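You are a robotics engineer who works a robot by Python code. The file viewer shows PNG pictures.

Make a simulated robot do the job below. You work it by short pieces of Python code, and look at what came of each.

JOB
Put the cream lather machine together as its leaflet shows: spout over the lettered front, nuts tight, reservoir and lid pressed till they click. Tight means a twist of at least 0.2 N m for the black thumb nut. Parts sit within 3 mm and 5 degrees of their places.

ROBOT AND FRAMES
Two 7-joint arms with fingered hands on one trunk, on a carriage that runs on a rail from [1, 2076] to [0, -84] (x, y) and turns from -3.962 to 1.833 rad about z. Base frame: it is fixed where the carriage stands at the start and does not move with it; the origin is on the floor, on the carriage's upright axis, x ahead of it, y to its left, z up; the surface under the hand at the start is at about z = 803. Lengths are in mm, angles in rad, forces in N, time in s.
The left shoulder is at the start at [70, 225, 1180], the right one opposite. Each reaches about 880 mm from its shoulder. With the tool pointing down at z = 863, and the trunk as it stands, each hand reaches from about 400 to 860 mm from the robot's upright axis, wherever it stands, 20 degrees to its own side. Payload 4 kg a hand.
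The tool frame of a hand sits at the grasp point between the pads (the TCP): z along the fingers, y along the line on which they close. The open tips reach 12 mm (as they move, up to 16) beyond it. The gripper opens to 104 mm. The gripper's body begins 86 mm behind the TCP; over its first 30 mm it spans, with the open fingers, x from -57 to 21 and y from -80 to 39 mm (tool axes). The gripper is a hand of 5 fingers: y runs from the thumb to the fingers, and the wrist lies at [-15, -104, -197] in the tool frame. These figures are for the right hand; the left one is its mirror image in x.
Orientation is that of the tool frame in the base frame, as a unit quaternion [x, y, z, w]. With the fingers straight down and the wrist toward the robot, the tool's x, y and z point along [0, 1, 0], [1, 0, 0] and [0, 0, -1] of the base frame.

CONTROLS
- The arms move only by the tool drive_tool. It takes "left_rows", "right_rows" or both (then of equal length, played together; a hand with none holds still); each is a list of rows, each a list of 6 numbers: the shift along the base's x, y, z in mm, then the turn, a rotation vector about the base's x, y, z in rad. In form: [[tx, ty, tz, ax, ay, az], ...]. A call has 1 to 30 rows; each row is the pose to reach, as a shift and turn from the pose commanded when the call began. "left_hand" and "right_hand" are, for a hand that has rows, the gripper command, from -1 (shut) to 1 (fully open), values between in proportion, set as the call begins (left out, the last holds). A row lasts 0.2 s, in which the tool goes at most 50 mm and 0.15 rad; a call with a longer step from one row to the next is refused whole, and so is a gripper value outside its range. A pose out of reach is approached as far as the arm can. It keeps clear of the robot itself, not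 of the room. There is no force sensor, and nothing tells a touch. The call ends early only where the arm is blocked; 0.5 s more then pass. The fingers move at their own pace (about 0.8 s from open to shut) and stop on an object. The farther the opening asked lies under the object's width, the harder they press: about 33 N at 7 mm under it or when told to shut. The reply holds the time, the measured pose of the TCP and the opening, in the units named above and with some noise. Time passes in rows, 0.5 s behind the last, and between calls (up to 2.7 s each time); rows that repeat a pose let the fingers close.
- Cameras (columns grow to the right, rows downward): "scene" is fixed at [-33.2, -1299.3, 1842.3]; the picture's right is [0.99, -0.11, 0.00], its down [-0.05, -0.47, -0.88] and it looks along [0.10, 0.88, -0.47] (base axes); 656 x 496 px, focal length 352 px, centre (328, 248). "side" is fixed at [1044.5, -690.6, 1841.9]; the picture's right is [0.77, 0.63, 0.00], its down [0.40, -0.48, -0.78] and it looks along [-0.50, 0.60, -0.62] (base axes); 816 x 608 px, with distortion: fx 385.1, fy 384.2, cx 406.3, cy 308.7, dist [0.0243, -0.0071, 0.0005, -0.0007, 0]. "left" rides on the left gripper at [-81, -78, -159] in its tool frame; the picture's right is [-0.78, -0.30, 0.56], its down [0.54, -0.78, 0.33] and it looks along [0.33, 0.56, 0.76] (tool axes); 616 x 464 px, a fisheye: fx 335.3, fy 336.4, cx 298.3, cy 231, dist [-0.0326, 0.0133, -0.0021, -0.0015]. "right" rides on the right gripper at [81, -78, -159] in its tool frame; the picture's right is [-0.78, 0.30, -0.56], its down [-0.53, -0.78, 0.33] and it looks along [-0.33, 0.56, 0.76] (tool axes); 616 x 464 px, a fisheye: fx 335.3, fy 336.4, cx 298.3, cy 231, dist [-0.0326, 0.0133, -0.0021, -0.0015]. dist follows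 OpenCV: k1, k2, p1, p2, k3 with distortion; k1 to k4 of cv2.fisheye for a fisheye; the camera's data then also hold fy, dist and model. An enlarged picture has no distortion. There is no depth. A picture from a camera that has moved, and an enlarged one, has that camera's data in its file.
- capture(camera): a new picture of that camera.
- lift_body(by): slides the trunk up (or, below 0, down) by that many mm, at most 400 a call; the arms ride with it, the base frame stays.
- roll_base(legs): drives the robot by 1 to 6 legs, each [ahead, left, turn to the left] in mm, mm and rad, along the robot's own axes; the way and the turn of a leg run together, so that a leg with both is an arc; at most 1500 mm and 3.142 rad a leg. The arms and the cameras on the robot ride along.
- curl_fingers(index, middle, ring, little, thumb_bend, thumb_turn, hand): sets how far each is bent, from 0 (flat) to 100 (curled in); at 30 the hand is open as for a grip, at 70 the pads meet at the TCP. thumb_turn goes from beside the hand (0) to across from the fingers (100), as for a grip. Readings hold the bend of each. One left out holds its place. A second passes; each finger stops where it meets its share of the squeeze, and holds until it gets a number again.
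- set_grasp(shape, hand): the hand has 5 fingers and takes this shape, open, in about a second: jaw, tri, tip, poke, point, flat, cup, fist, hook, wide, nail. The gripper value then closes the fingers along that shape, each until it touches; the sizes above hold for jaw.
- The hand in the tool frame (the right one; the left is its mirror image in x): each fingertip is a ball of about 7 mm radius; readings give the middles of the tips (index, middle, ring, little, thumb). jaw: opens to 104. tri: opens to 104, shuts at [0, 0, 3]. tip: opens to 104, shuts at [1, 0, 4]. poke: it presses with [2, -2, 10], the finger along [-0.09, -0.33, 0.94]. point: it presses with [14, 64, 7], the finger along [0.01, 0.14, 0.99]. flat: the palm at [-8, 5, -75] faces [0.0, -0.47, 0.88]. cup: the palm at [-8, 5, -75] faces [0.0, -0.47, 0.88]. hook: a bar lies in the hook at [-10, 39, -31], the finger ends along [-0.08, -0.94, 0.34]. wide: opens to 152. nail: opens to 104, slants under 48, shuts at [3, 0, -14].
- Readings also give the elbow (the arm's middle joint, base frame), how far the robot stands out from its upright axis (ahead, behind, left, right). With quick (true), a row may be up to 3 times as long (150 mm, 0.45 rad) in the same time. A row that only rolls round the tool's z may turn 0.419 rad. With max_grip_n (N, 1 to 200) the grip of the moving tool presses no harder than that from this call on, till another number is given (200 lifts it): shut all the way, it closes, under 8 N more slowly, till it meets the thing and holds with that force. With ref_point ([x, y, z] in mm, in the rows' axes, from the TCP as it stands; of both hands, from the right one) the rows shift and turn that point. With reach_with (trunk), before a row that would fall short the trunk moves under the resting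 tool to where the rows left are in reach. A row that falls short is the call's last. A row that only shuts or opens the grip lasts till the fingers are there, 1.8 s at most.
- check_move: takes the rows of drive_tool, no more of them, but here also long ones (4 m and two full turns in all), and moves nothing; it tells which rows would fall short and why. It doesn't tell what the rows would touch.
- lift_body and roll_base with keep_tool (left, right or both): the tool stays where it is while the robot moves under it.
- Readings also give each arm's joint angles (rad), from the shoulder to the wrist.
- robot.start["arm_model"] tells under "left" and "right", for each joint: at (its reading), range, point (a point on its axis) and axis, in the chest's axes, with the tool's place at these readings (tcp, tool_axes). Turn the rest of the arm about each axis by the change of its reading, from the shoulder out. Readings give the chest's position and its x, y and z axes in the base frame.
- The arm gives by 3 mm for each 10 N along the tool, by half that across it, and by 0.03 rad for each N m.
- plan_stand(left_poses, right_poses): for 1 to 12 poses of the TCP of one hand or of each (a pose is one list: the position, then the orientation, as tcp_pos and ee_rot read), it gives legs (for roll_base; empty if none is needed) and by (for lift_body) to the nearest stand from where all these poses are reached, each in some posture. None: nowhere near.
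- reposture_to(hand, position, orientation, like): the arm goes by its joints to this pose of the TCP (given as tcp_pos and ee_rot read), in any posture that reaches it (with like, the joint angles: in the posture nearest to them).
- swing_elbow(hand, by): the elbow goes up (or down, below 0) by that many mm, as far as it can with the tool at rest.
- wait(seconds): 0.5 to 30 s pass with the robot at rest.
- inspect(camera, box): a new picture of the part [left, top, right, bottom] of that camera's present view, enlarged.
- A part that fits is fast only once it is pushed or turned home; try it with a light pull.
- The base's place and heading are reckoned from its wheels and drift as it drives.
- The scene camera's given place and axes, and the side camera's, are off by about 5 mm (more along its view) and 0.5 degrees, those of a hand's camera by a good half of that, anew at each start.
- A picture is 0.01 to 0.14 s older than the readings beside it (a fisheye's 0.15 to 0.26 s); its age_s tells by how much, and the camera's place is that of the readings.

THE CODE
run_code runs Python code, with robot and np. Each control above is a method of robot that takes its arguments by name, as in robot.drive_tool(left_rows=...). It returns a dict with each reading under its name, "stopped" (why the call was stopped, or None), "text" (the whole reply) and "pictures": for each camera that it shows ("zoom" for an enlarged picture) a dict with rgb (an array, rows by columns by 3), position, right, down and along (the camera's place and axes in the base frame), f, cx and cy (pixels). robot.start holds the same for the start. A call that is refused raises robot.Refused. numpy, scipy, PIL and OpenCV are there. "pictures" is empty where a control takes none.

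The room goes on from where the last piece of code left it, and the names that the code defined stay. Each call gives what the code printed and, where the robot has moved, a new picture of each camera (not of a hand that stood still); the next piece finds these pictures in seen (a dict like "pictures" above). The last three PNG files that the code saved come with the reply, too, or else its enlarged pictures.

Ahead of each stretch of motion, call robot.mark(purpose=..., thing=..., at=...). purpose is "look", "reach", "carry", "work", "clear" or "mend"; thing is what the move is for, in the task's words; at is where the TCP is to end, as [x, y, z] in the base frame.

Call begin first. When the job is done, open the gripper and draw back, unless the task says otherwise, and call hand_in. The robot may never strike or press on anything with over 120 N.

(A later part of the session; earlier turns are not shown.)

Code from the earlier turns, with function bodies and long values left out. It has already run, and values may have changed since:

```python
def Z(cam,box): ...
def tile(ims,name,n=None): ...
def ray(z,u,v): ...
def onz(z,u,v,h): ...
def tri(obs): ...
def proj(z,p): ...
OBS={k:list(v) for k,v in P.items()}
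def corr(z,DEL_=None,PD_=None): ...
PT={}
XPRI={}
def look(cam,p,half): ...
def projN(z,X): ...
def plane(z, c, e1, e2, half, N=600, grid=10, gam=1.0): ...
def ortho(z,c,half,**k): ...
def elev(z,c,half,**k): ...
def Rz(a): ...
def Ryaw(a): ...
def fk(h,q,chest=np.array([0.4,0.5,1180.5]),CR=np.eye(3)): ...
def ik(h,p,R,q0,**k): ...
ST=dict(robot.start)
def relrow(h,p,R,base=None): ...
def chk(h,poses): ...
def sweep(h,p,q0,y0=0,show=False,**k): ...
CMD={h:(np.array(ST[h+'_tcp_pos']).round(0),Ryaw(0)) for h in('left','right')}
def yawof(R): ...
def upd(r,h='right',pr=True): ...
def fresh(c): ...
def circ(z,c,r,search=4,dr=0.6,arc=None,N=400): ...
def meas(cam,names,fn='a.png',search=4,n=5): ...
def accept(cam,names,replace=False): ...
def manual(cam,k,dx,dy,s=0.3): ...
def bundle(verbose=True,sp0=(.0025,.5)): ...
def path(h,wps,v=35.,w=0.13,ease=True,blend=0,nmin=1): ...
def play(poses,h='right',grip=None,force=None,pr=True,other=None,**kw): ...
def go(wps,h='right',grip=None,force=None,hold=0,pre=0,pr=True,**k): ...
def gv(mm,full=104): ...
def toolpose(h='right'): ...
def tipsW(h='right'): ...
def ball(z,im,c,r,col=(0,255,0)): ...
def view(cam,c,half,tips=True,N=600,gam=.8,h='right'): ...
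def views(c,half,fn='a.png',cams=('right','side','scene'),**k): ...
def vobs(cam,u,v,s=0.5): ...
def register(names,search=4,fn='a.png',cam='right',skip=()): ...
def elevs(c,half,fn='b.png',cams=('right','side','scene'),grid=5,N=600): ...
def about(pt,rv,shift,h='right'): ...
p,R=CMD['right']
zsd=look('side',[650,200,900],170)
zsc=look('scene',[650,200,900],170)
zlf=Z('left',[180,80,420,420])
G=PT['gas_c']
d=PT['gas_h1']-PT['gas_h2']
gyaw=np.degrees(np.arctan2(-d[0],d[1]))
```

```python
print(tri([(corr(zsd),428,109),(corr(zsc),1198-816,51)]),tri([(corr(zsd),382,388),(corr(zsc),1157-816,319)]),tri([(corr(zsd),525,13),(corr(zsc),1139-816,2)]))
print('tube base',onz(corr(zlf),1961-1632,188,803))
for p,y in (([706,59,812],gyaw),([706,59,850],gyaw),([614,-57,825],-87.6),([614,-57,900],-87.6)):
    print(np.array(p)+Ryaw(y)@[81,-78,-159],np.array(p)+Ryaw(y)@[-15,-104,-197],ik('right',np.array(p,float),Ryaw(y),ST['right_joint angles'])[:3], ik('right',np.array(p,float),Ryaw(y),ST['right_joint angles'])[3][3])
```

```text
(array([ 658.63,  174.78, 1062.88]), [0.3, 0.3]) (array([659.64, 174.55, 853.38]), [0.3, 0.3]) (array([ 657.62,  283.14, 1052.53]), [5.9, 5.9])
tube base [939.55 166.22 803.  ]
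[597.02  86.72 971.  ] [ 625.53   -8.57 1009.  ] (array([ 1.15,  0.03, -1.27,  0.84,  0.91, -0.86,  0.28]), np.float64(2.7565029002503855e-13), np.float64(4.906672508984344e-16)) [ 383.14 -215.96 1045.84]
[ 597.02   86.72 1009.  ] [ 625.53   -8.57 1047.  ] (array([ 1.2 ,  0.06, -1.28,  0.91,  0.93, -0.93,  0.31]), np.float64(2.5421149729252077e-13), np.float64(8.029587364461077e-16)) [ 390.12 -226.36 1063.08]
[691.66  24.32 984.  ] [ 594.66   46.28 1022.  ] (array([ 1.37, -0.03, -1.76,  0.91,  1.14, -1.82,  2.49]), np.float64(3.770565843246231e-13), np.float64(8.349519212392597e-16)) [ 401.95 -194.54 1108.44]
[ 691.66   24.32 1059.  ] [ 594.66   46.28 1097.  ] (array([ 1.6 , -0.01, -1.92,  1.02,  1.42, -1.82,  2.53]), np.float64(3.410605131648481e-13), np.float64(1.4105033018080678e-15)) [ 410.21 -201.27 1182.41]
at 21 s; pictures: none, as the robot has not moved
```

```python
robot.mark(purpose='reach',thing='gasket',at=[706,59,812])
upd(robot.set_grasp(shape='nail',hand='right'))
ps=path('right',[([685,-90,935],27),([G[0],G[1]-5,865],gyaw),([G[0],G[1],830],gyaw)],v=42,blend=.8)
pl=path('left',[(CMD['left'][0]+[-40,130,100],0)],v=32)
print(len(ps),len(pl))
play(ps,grip=gv(62),other=('left',pl))
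fresh('right')
views(G+[0,0,15],55,'a.png')
```

```text
t 21.5 stopped None tcp [649.7, -334.6, 985.2] yaw 15.8 z [-0.003, 0.002, -1.0] open 93.7 nail
 tips [[1.3, 54.2, 4.0], [-8.7, -5.1, -44.5], [-25.3, -6.8, -54.9], [-36.4, -7.9, -61.7], [-0.4, -58.3, 2.3]] bend [32.0, 91.0, 95.0, 96.0, 35.0, 98.0]
 q [1.333, 1.012, -1.225, 1.511, 1.307, -1.075, 0.218] elbow [259.5, -502.8, 1140.8] chest [0.3, -0.2, 1181.3]
13 7
t 24.7 stopped None tcp [705.9, 58.1, 828.4] yaw 31.8 z [0.0, 0.004, -1.0] open 61.6 nail
 tips [[0.0, 38.7, -4.4], [-8.6, -4.4, -46.6], [-25.3, -6.8, -54.9], [-36.4, -7.9, -61.7], [0.6, -38.7, -4.2]] bend [49.0, 93.0, 95.0, 96.0, 38.0, 100.0]
 q [1.216, 0.058, -1.384, 0.874, 0.997, -0.843, 0.335] elbow [392.1, -222.9, 1068.5] chest [-0.1, 0.3, 1180.9]
 err [ 0.05 -1.36 -1.6 ] [ 4.47 -0.2   0.6 ]
at 25 s; pictures: scene, right, left, side, a.png
```

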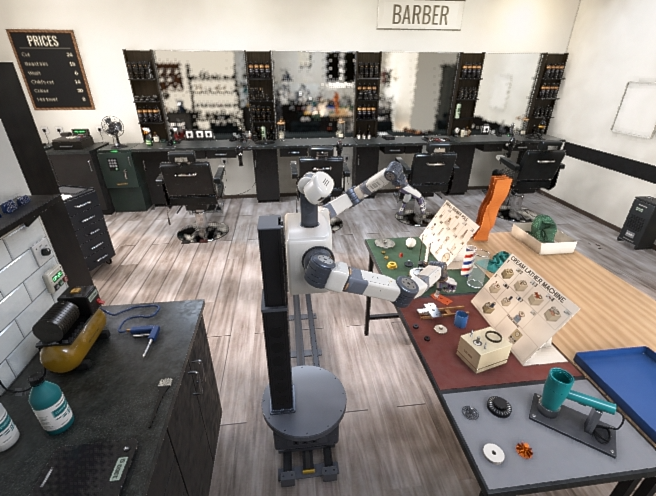

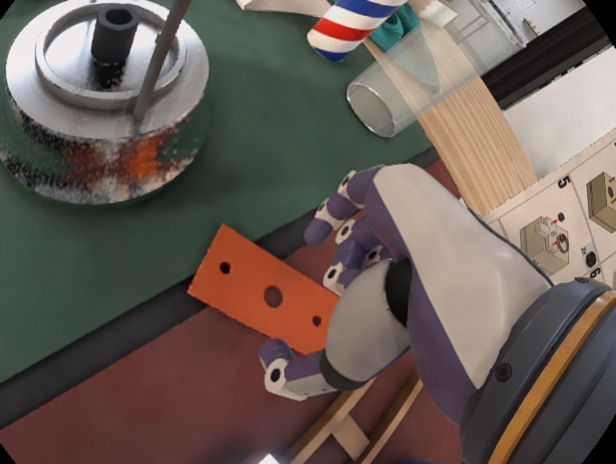

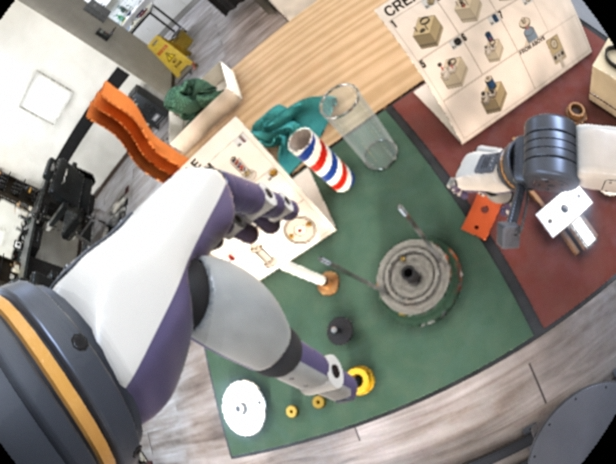

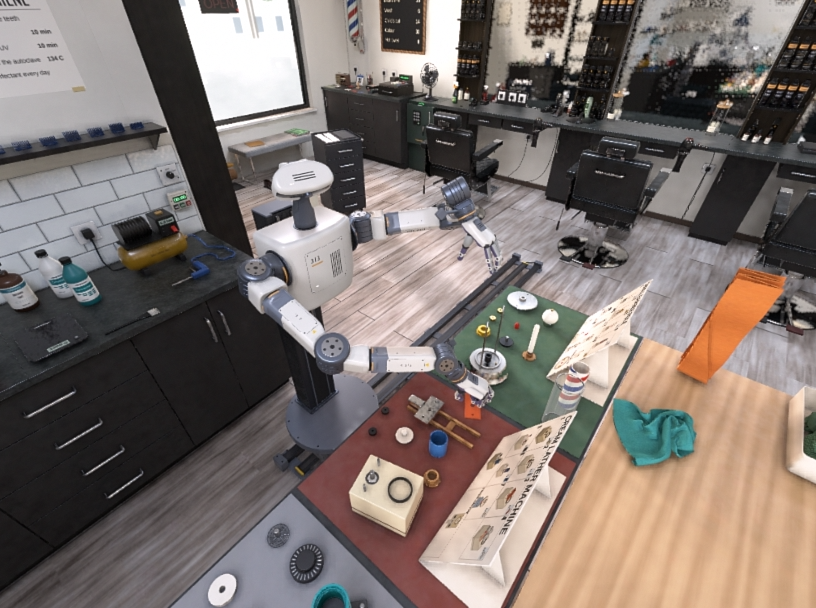

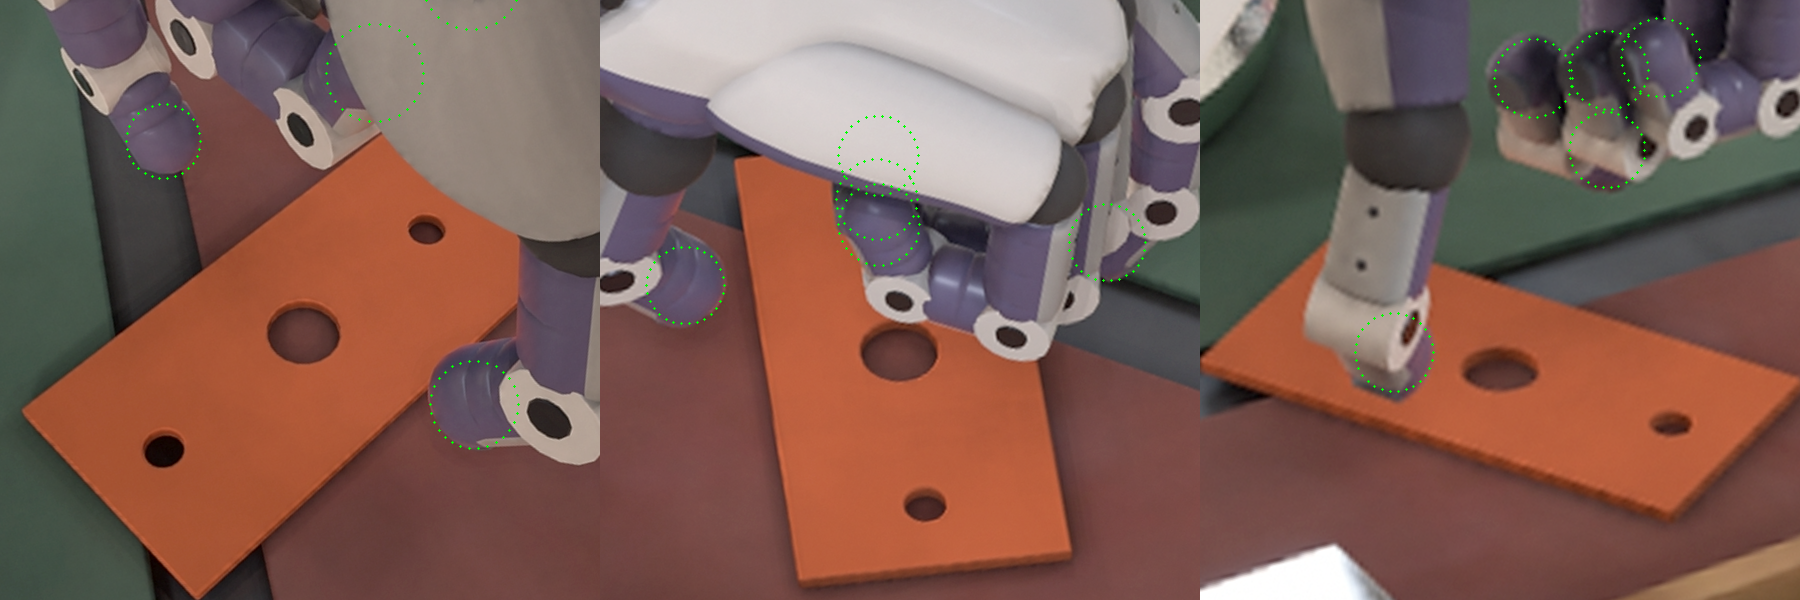

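```python
tw=tipsW()
OBS['th2']=[vobs('right',474,403),vobs('side',686-600,287)];XPRI['th2']=(tw[4],1.0)
OBS['ix2']=[vobs('right',163,139),vobs('side',1107-600,242,2.0)];XPRI['ix2']=(tw[0],1.0)
meas('right',['gas_c','gas_h1','gas_h2'],'b.png')
accept('right',['gas_c','gas_h1','gas_h2'])
bundle(['gas_c','th2','ix2','bore']);print(tw[[0,4]])
tile([view('right',tw[4],18),view('side',tw[4],18),view('right',tw[0],18)],'a.png')
```

```text
gas_c [ 2.2 -1.3] r 7.20; gas_h1 [ 1.65 -1.3 ] r 3.40; gas_h2 [ 2.4 -1.3] r 3.80; 
gas_c [706.54  58.67 806.55] sd [0.7 0.6 0.5] res [0.3 0.1 0.2 0.1 0.1 0.1 0.1 0.1]
bore [ 659.2  -360.63  903.9 ] sd [0.7 0.7 0.7] res [0.1 0.1 0.1 0.1]
th2 [672.84  38.29 831.47] sd [0.7 0.6 0.6] res [0.3 0.3]
ix2 [738.56  78.61 832.52] sd [0.8 0.7 0.8] res [0.1 0.6]
scene [ 7.07  8.7  -0.51] [-2.25 -0.88 -7.91]
side [0.84 0.51 2.92] [-1.78 -2.53  4.98]
right [ 1.81 -2.06 -0.33] [-0.64  0.73  3.86]
r5 [-0.23  0.4   0.99] [ 0.35 -0.17 -0.53]
r10 [ 0.76 -3.08 -1.55] [-0.11  0.43 -0.28]
r21 [-0.73 -1.93  1.16] [-0.32  0.04 -0.04]
cost 41.5 n 158
[[738.77  78.5  832.9 ]
 [672.71  38.17 832.5 ]]
at 25 s; pictures: b.png, a.png
```

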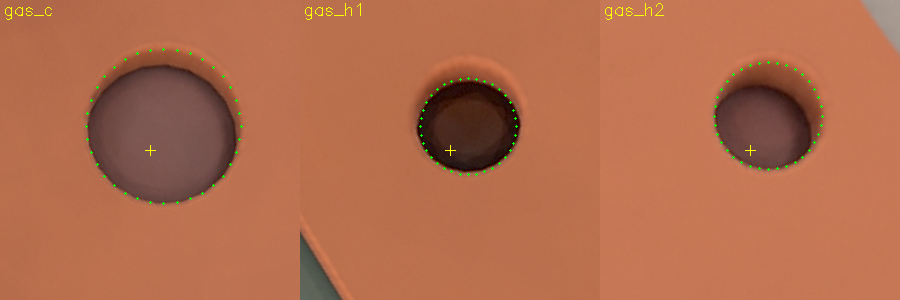

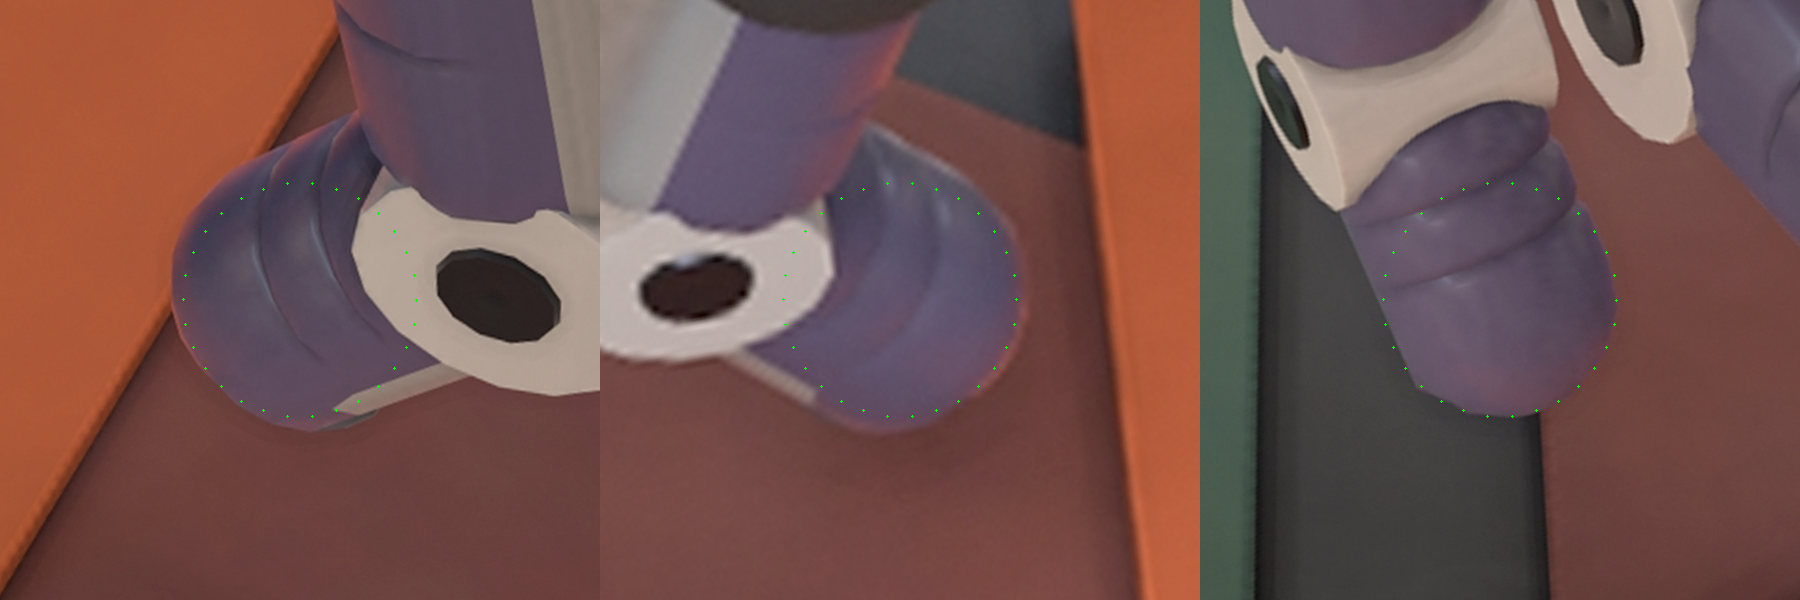

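```python
G=PT['gas_c'].copy()
go([([G[0],G[1]+.9,808.5],gyaw)],grip=gv(54),v=8)
fresh('right');print(tipsW()[[0,4]])
views(G+[0,0,5],45,'a.png')
```

```text
t 26.1 stopped None tcp [707.7, 59.3, 808.1] yaw 31.8 z [0.0, 0.004, -1.0] open 53.5 nail
 tips [[0.5, 34.3, -9.4], [-9.3, -2.3, -48.4], [-25.3, -6.8, -54.9], [-35.8, -7.8, -61.0], [0.3, -35.8, -11.1]] bend [55.0, 93.0, 95.0, 96.0, 38.0, 100.0]
 q [1.199, 0.038, -1.414, 0.822, 1.009, -0.794, 0.321] elbow [389.2, -218.5, 1060.9] chest [0.6, 1.1, 1181.8]
 err [ 1.16 -0.27 -0.4 ] [ 4.47 -0.2   0.6 ]
[[736.57  77.78 817.59]
 [677.13  40.62 819.11]]
at 26 s; pictures: scene, right, side, a.png
```

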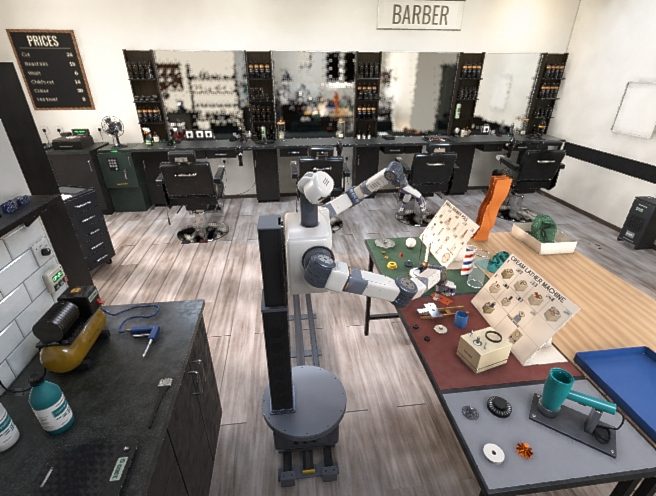

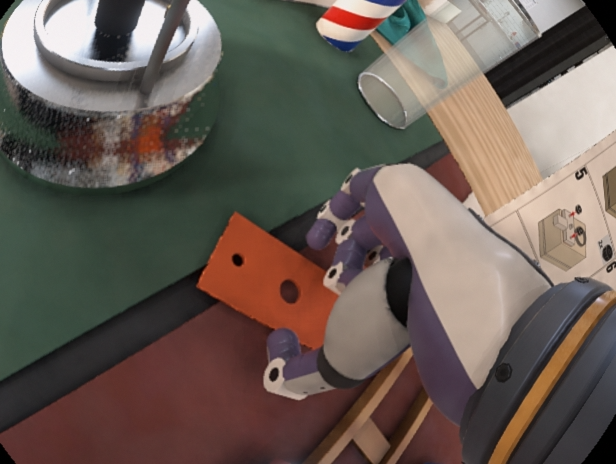

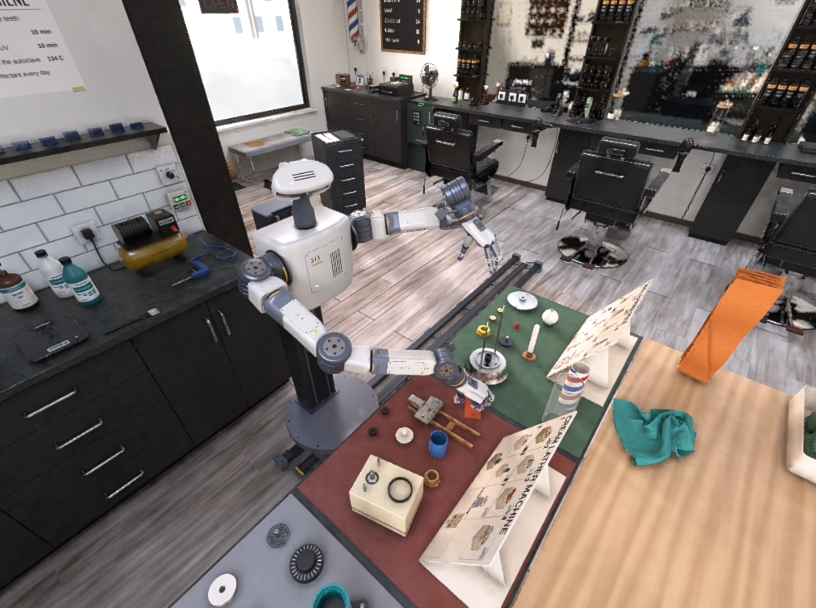

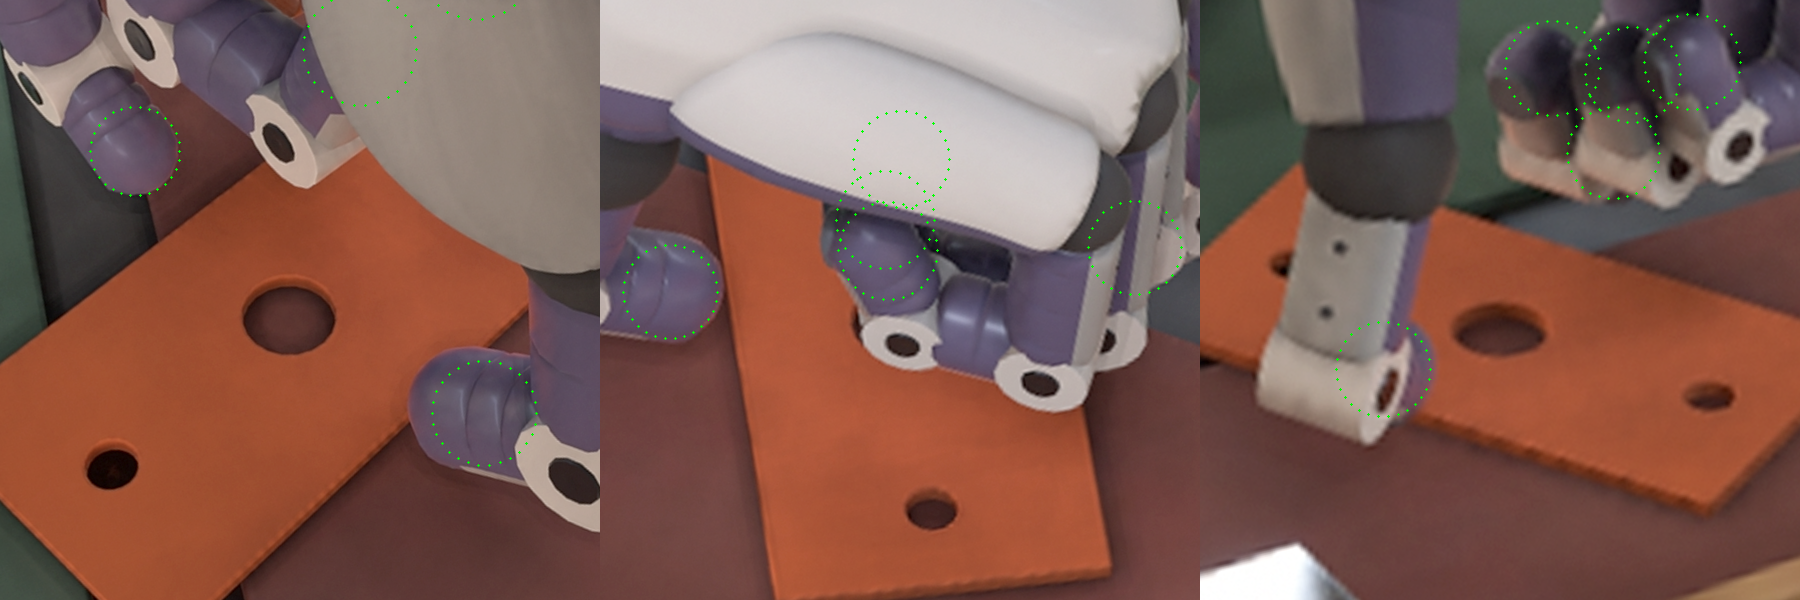

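```python
p,R=CMD['right']
go([(p+[-.3,-.3,-9.5],R)],v=4)
fresh('right');print(tipsW()[[0,4]])
views(G+[0,0,5],45,'a.png')
```

```text
t 27.1 stopped None tcp [705.0, 59.3, 800.5] yaw 31.8 z [0.0, 0.004, -1.0] open 54.0 nail
 tips [[0.5, 34.3, -9.4], [-9.8, -4.3, -46.5], [-25.3, -6.8, -54.9], [-35.8, -7.8, -61.0], [0.3, -35.8, -11.1]] bend [55.0, 93.0, 95.0, 96.0, 38.0, 100.0]
 q [1.187, 0.028, -1.412, 0.798, 1.009, -0.777, 0.309] elbow [385.0, -213.7, 1056.7] chest [-0.4, -0.8, 1182.1]
 err [-1.24  0.03  1.5 ] [ 4.47 -0.2   0.6 ]
[[733.87  77.78 809.99]
 [674.43  40.62 811.51]]
at 27 s; pictures: scene, right, side, a.png
```

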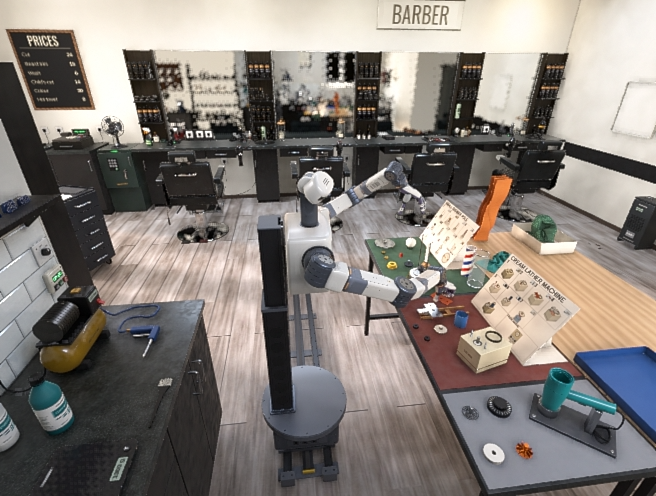

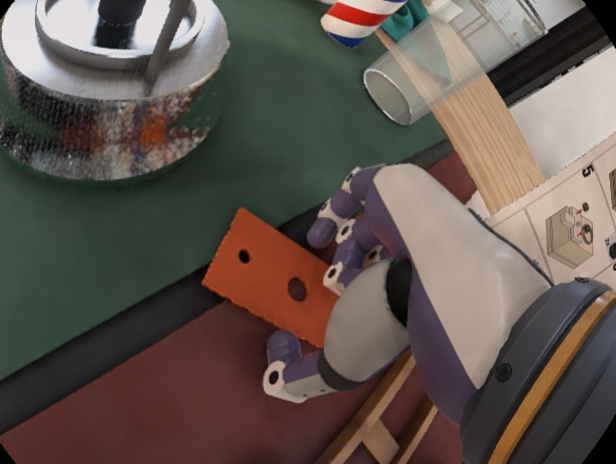

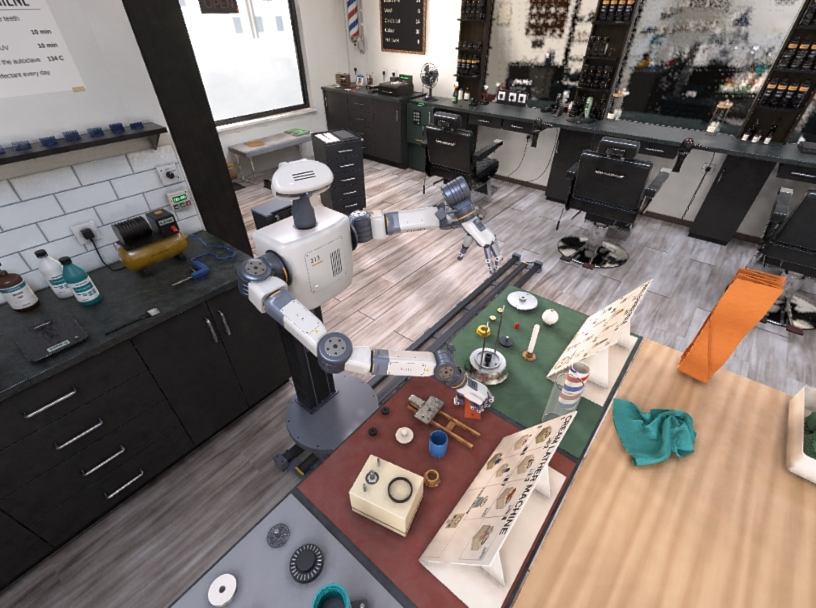

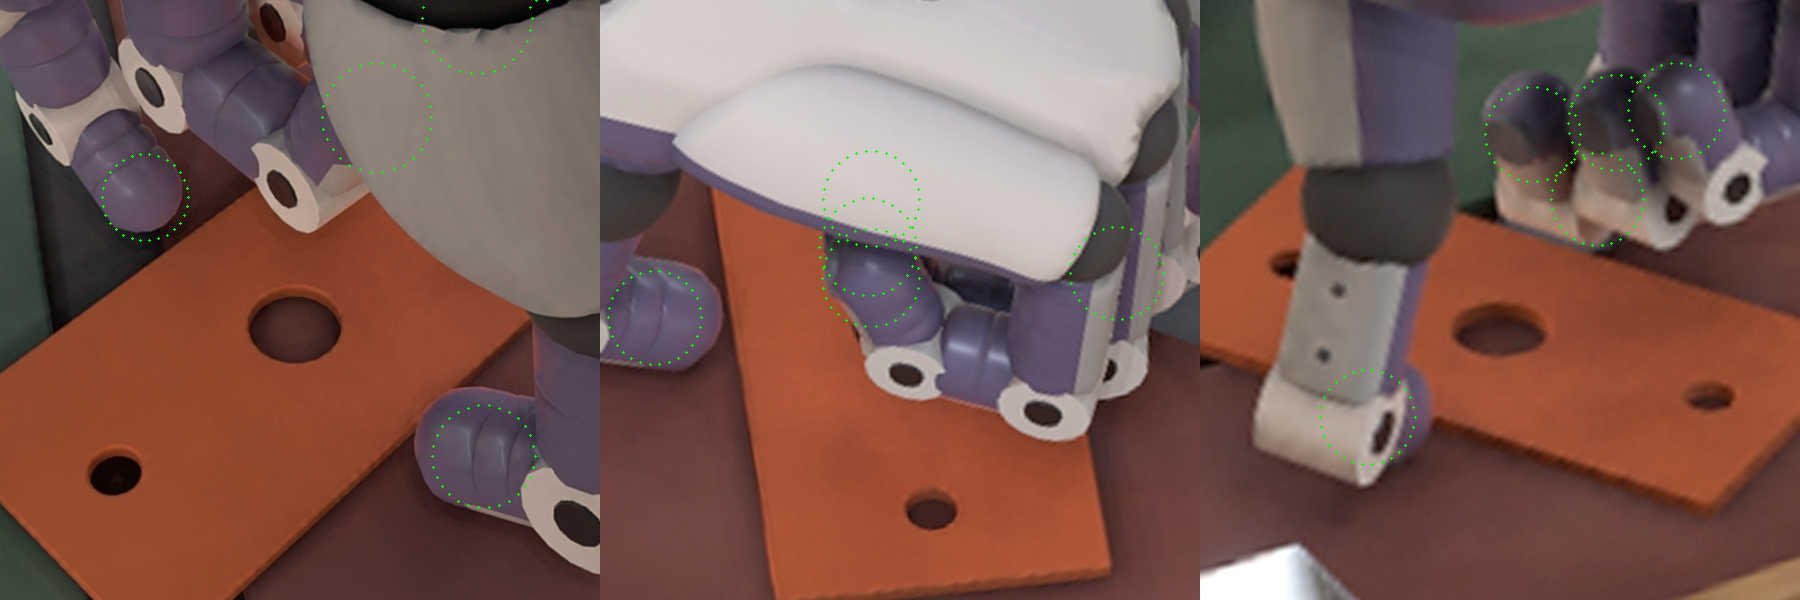

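```python
th=[vobs('right',474,447),vobs('side',665-600,314)]
meas('right',['gas_c','gas_h1'],'b.png')
accept('right',['gas_c','gas_h1']);OBS['th3']=th
bundle(['gas_c','th3'])
tw=tipsW()
fresh('left')
tile([view('right',tw[4],25,tips=False),view('side',tw[4],25,tips=False),view('scene',tw[4],25,tips=False),view('right',tw[0],25,tips=False),view('left',tw[4],35,tips=False),view('left',tw[0],35,tips=False)],'a.png',3)
```

```text
gas_c [-0.75  0.95] r 7.10; gas_h1 [-0.55  1.  ] r 3.70; 
gas_c [706.47  58.82 806.5 ] sd [0.7 0.6 0.5] res [0.3 0.1 0.2 0.1 0.1 0.1 0.1 0.2 0.1]
th3 [675.97  40.98 812.8 ] sd [0.7 0.7 0.8] res [0. 0.]
scene [ 7.15  8.35 -0.58] [-2.08 -0.87 -9.03]
side [0.92 0.31 2.72] [-1.7  -2.65  4.22]
right [ 1.93 -2.28 -0.54] [-0.37  0.84  3.71]
r10 [ 0.83 -3.12 -1.55] [-0.15  0.4  -0.25]
r21 [-0.24 -2.75  1.48] [-0.48 -0.07 -0.06]
r25 [-0.62  1.3  -0.44] [0.29 0.16 0.02]
cost 42.3 n 162
at 27 s; pictures: b.png, a.png
```

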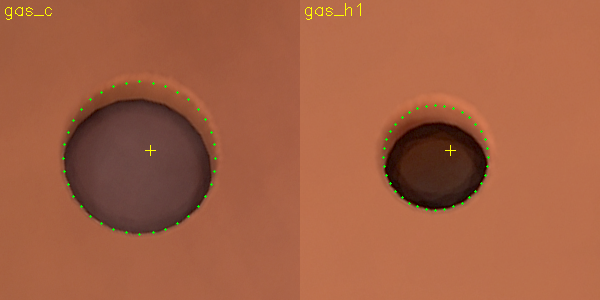

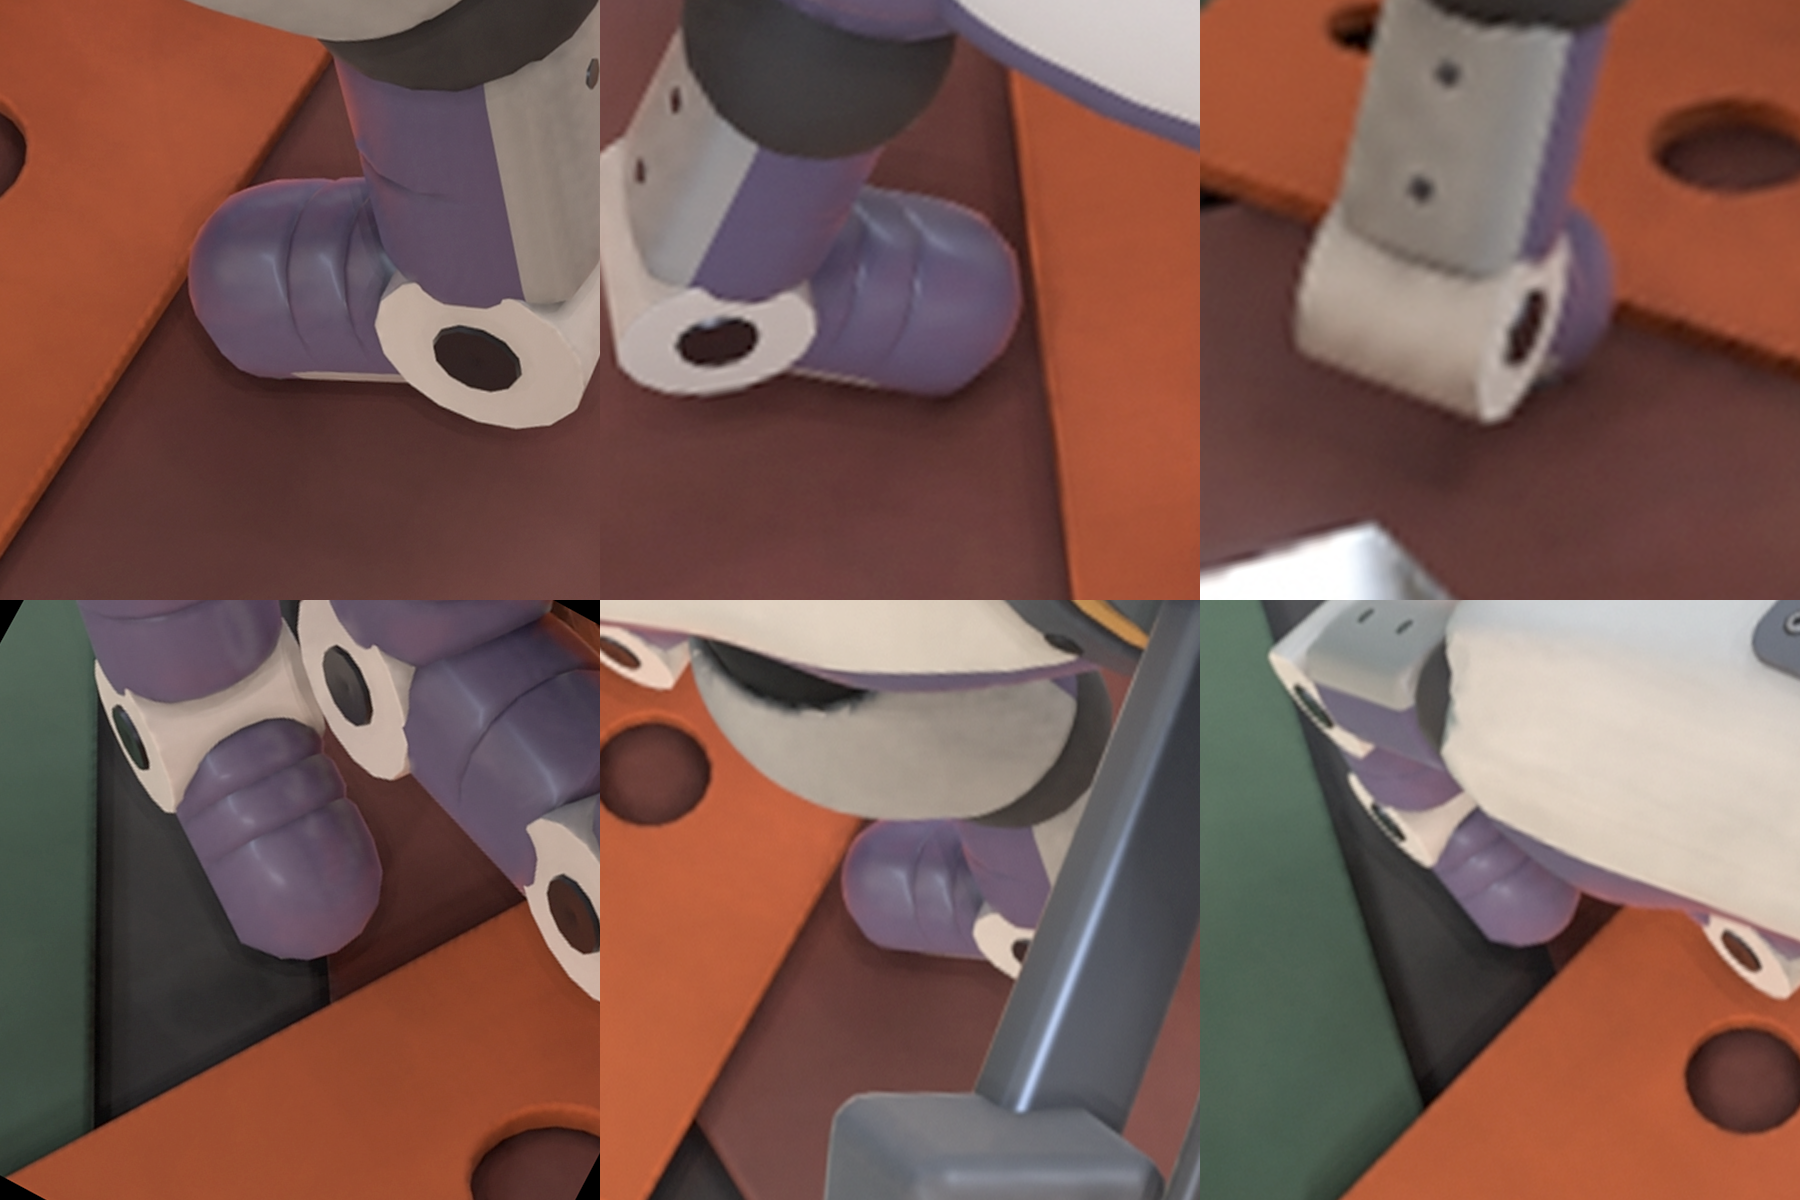

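```python
p,R=CMD['right']
play([(p+[.4,0,-1.5],R),(p+[.4,0,-2.5],R)]+[(p+[.4,0,-2.5],R)]*3,grip=-1,force=5)
fresh('right');tw=tipsW();print(tw[[0,4]])
views(G+[0,0,5],50,'a.png',tips=False)
tile([view('right',tw[4],22,tips=False),view('side',tw[4],22,tips=False),view('right',tw[0],22,tips=False)],'b.png',3)
```

```text
t 28.5 stopped None tcp [705.6, 59.3, 797.3] yaw 31.7 z [0.001, 0.006, -1.0] open 43.6 nail
 tips [[0.9, 30.4, -14.6], [-9.1, -2.9, -53.8], [-24.6, -7.2, -61.5], [-35.7, -7.0, -66.7], [1.4, -30.2, -14.0]] bend [62.0, 98.0, 99.0, 100.0, 41.0, 100.0]
 q [1.182, 0.023, -1.412, 0.787, 1.007, -0.768, 0.305] elbow [386.9, -211.4, 1057.3] chest [0.0, -0.9, 1182.1]
 err [-1.04  0.03  0.8 ] [ 6.22 -1.17 -2.13]
[[730.98  75.94 812.03]
 [679.15  44.54 811.18]]
at 28 s; pictures: scene, right, side, a.png, b.png
```

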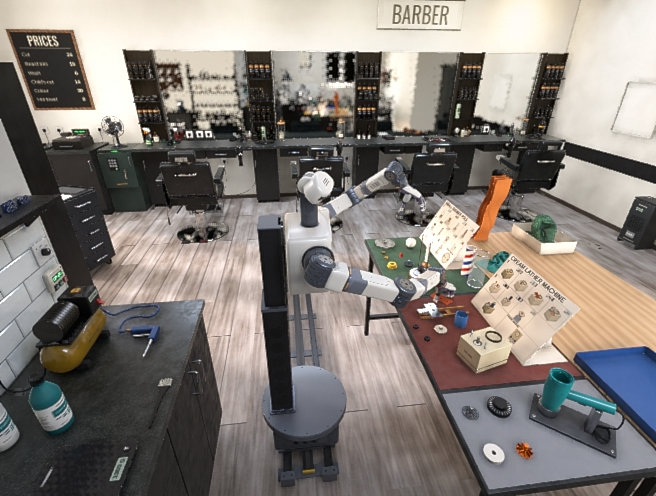

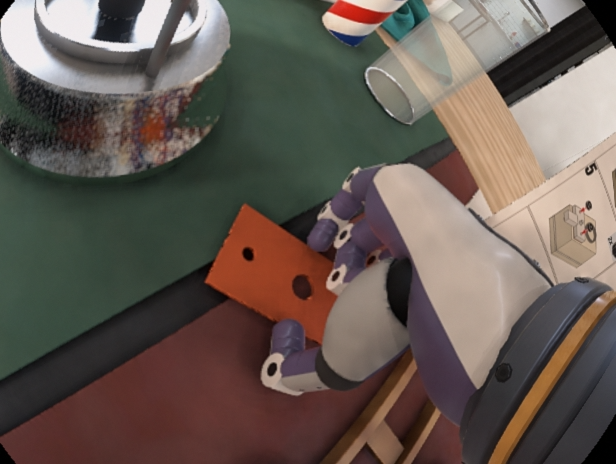

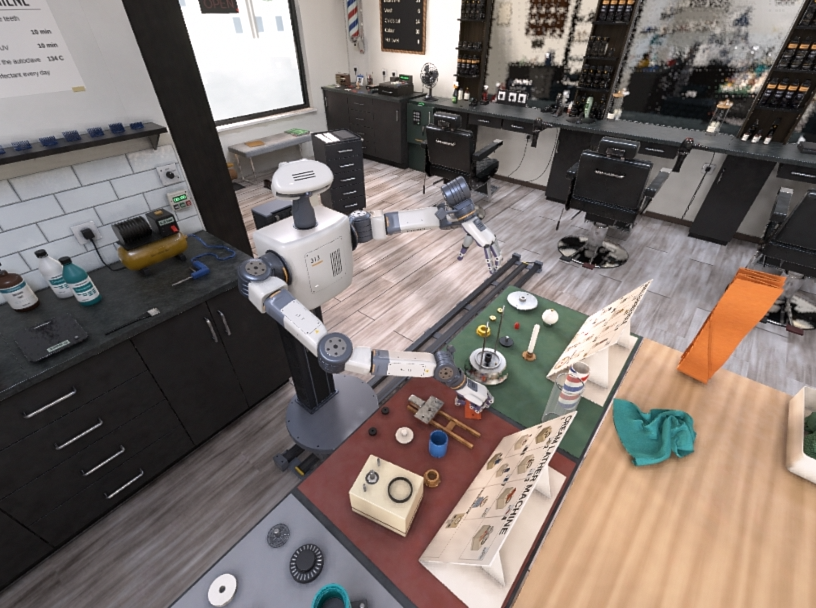

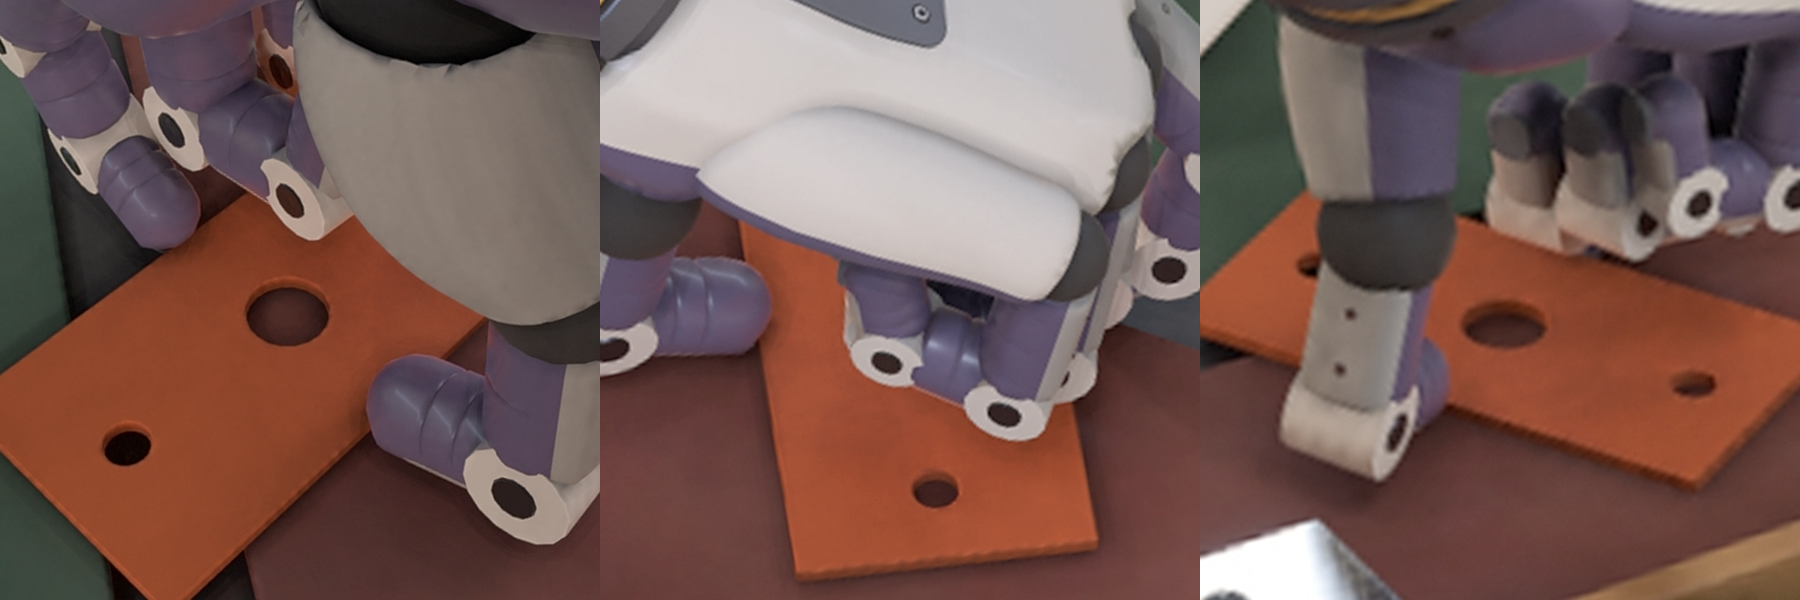

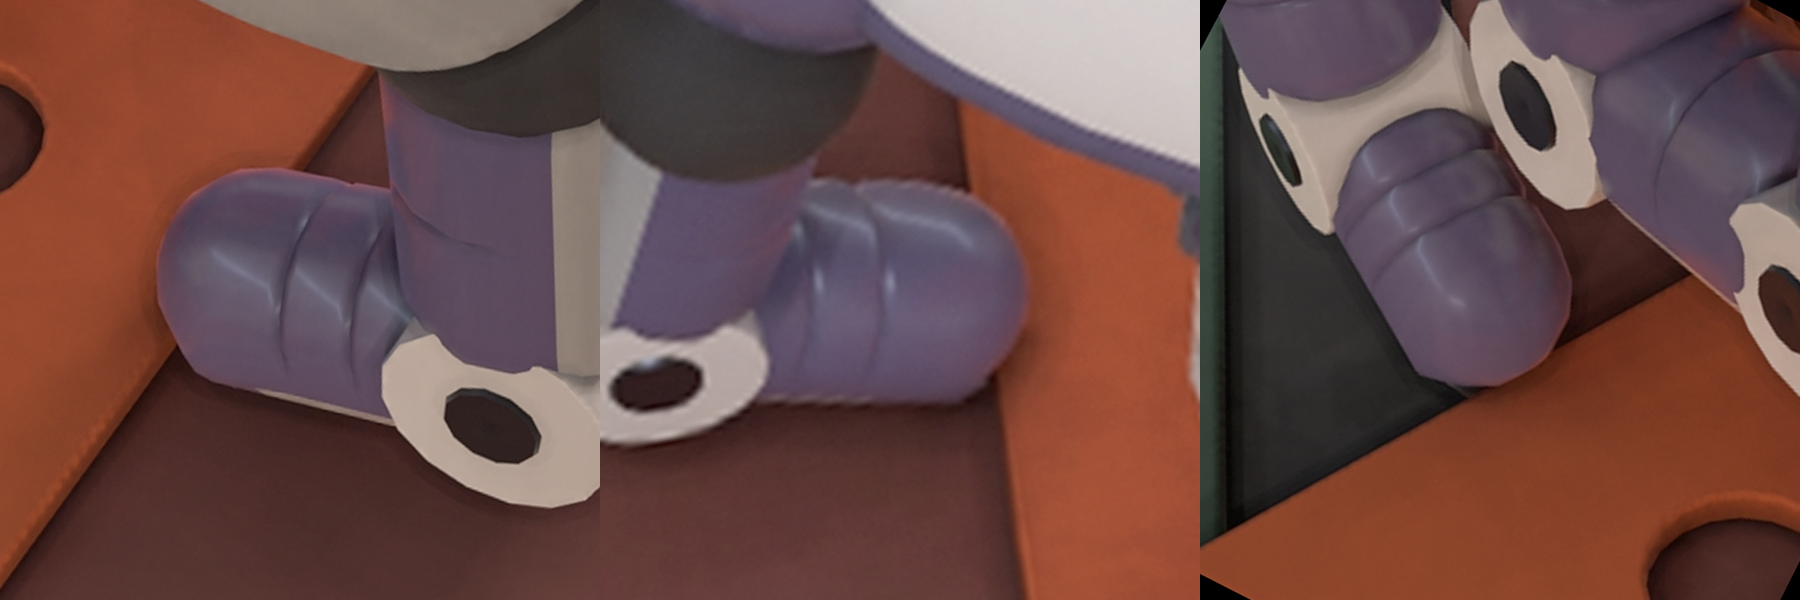

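```python
robot.mark(purpose='carry',thing='gasket',at=[659,-361,905])
p,R=CMD['right']
play([(p+[0,0,d],R) for d in(4,11,19,27,35)])
fresh('right');tw=tipsW();print(tw[[0,4]])
views(G+[0,0,35],65,'a.png',tips=False)
```

```text
t 29.8 stopped None tcp [707.0, 58.3, 831.6] yaw 31.8 z [0.001, 0.006, -1.0] open 43.4 nail
 tips [[1.0, 30.2, -13.6], [-8.7, -1.4, -56.4], [-25.1, -5.4, -63.4], [-36.8, -6.1, -69.4], [1.4, -30.2, -14.0]] bend [61.0, 100.0, 100.0, 100.0, 41.0, 100.0]
 q [1.222, 0.059, -1.391, 0.878, 1.002, -0.841, 0.34] elbow [390.4, -225.5, 1069.2] chest [0.1, -0.9, 1182.1]
 err [ 0.36 -0.97  0.1 ] [ 6.22 -1.17  0.6 ]
[[732.11  75.   845.33]
 [680.59  43.47 845.48]]
at 30 s; pictures: scene, right, side, a.png
```

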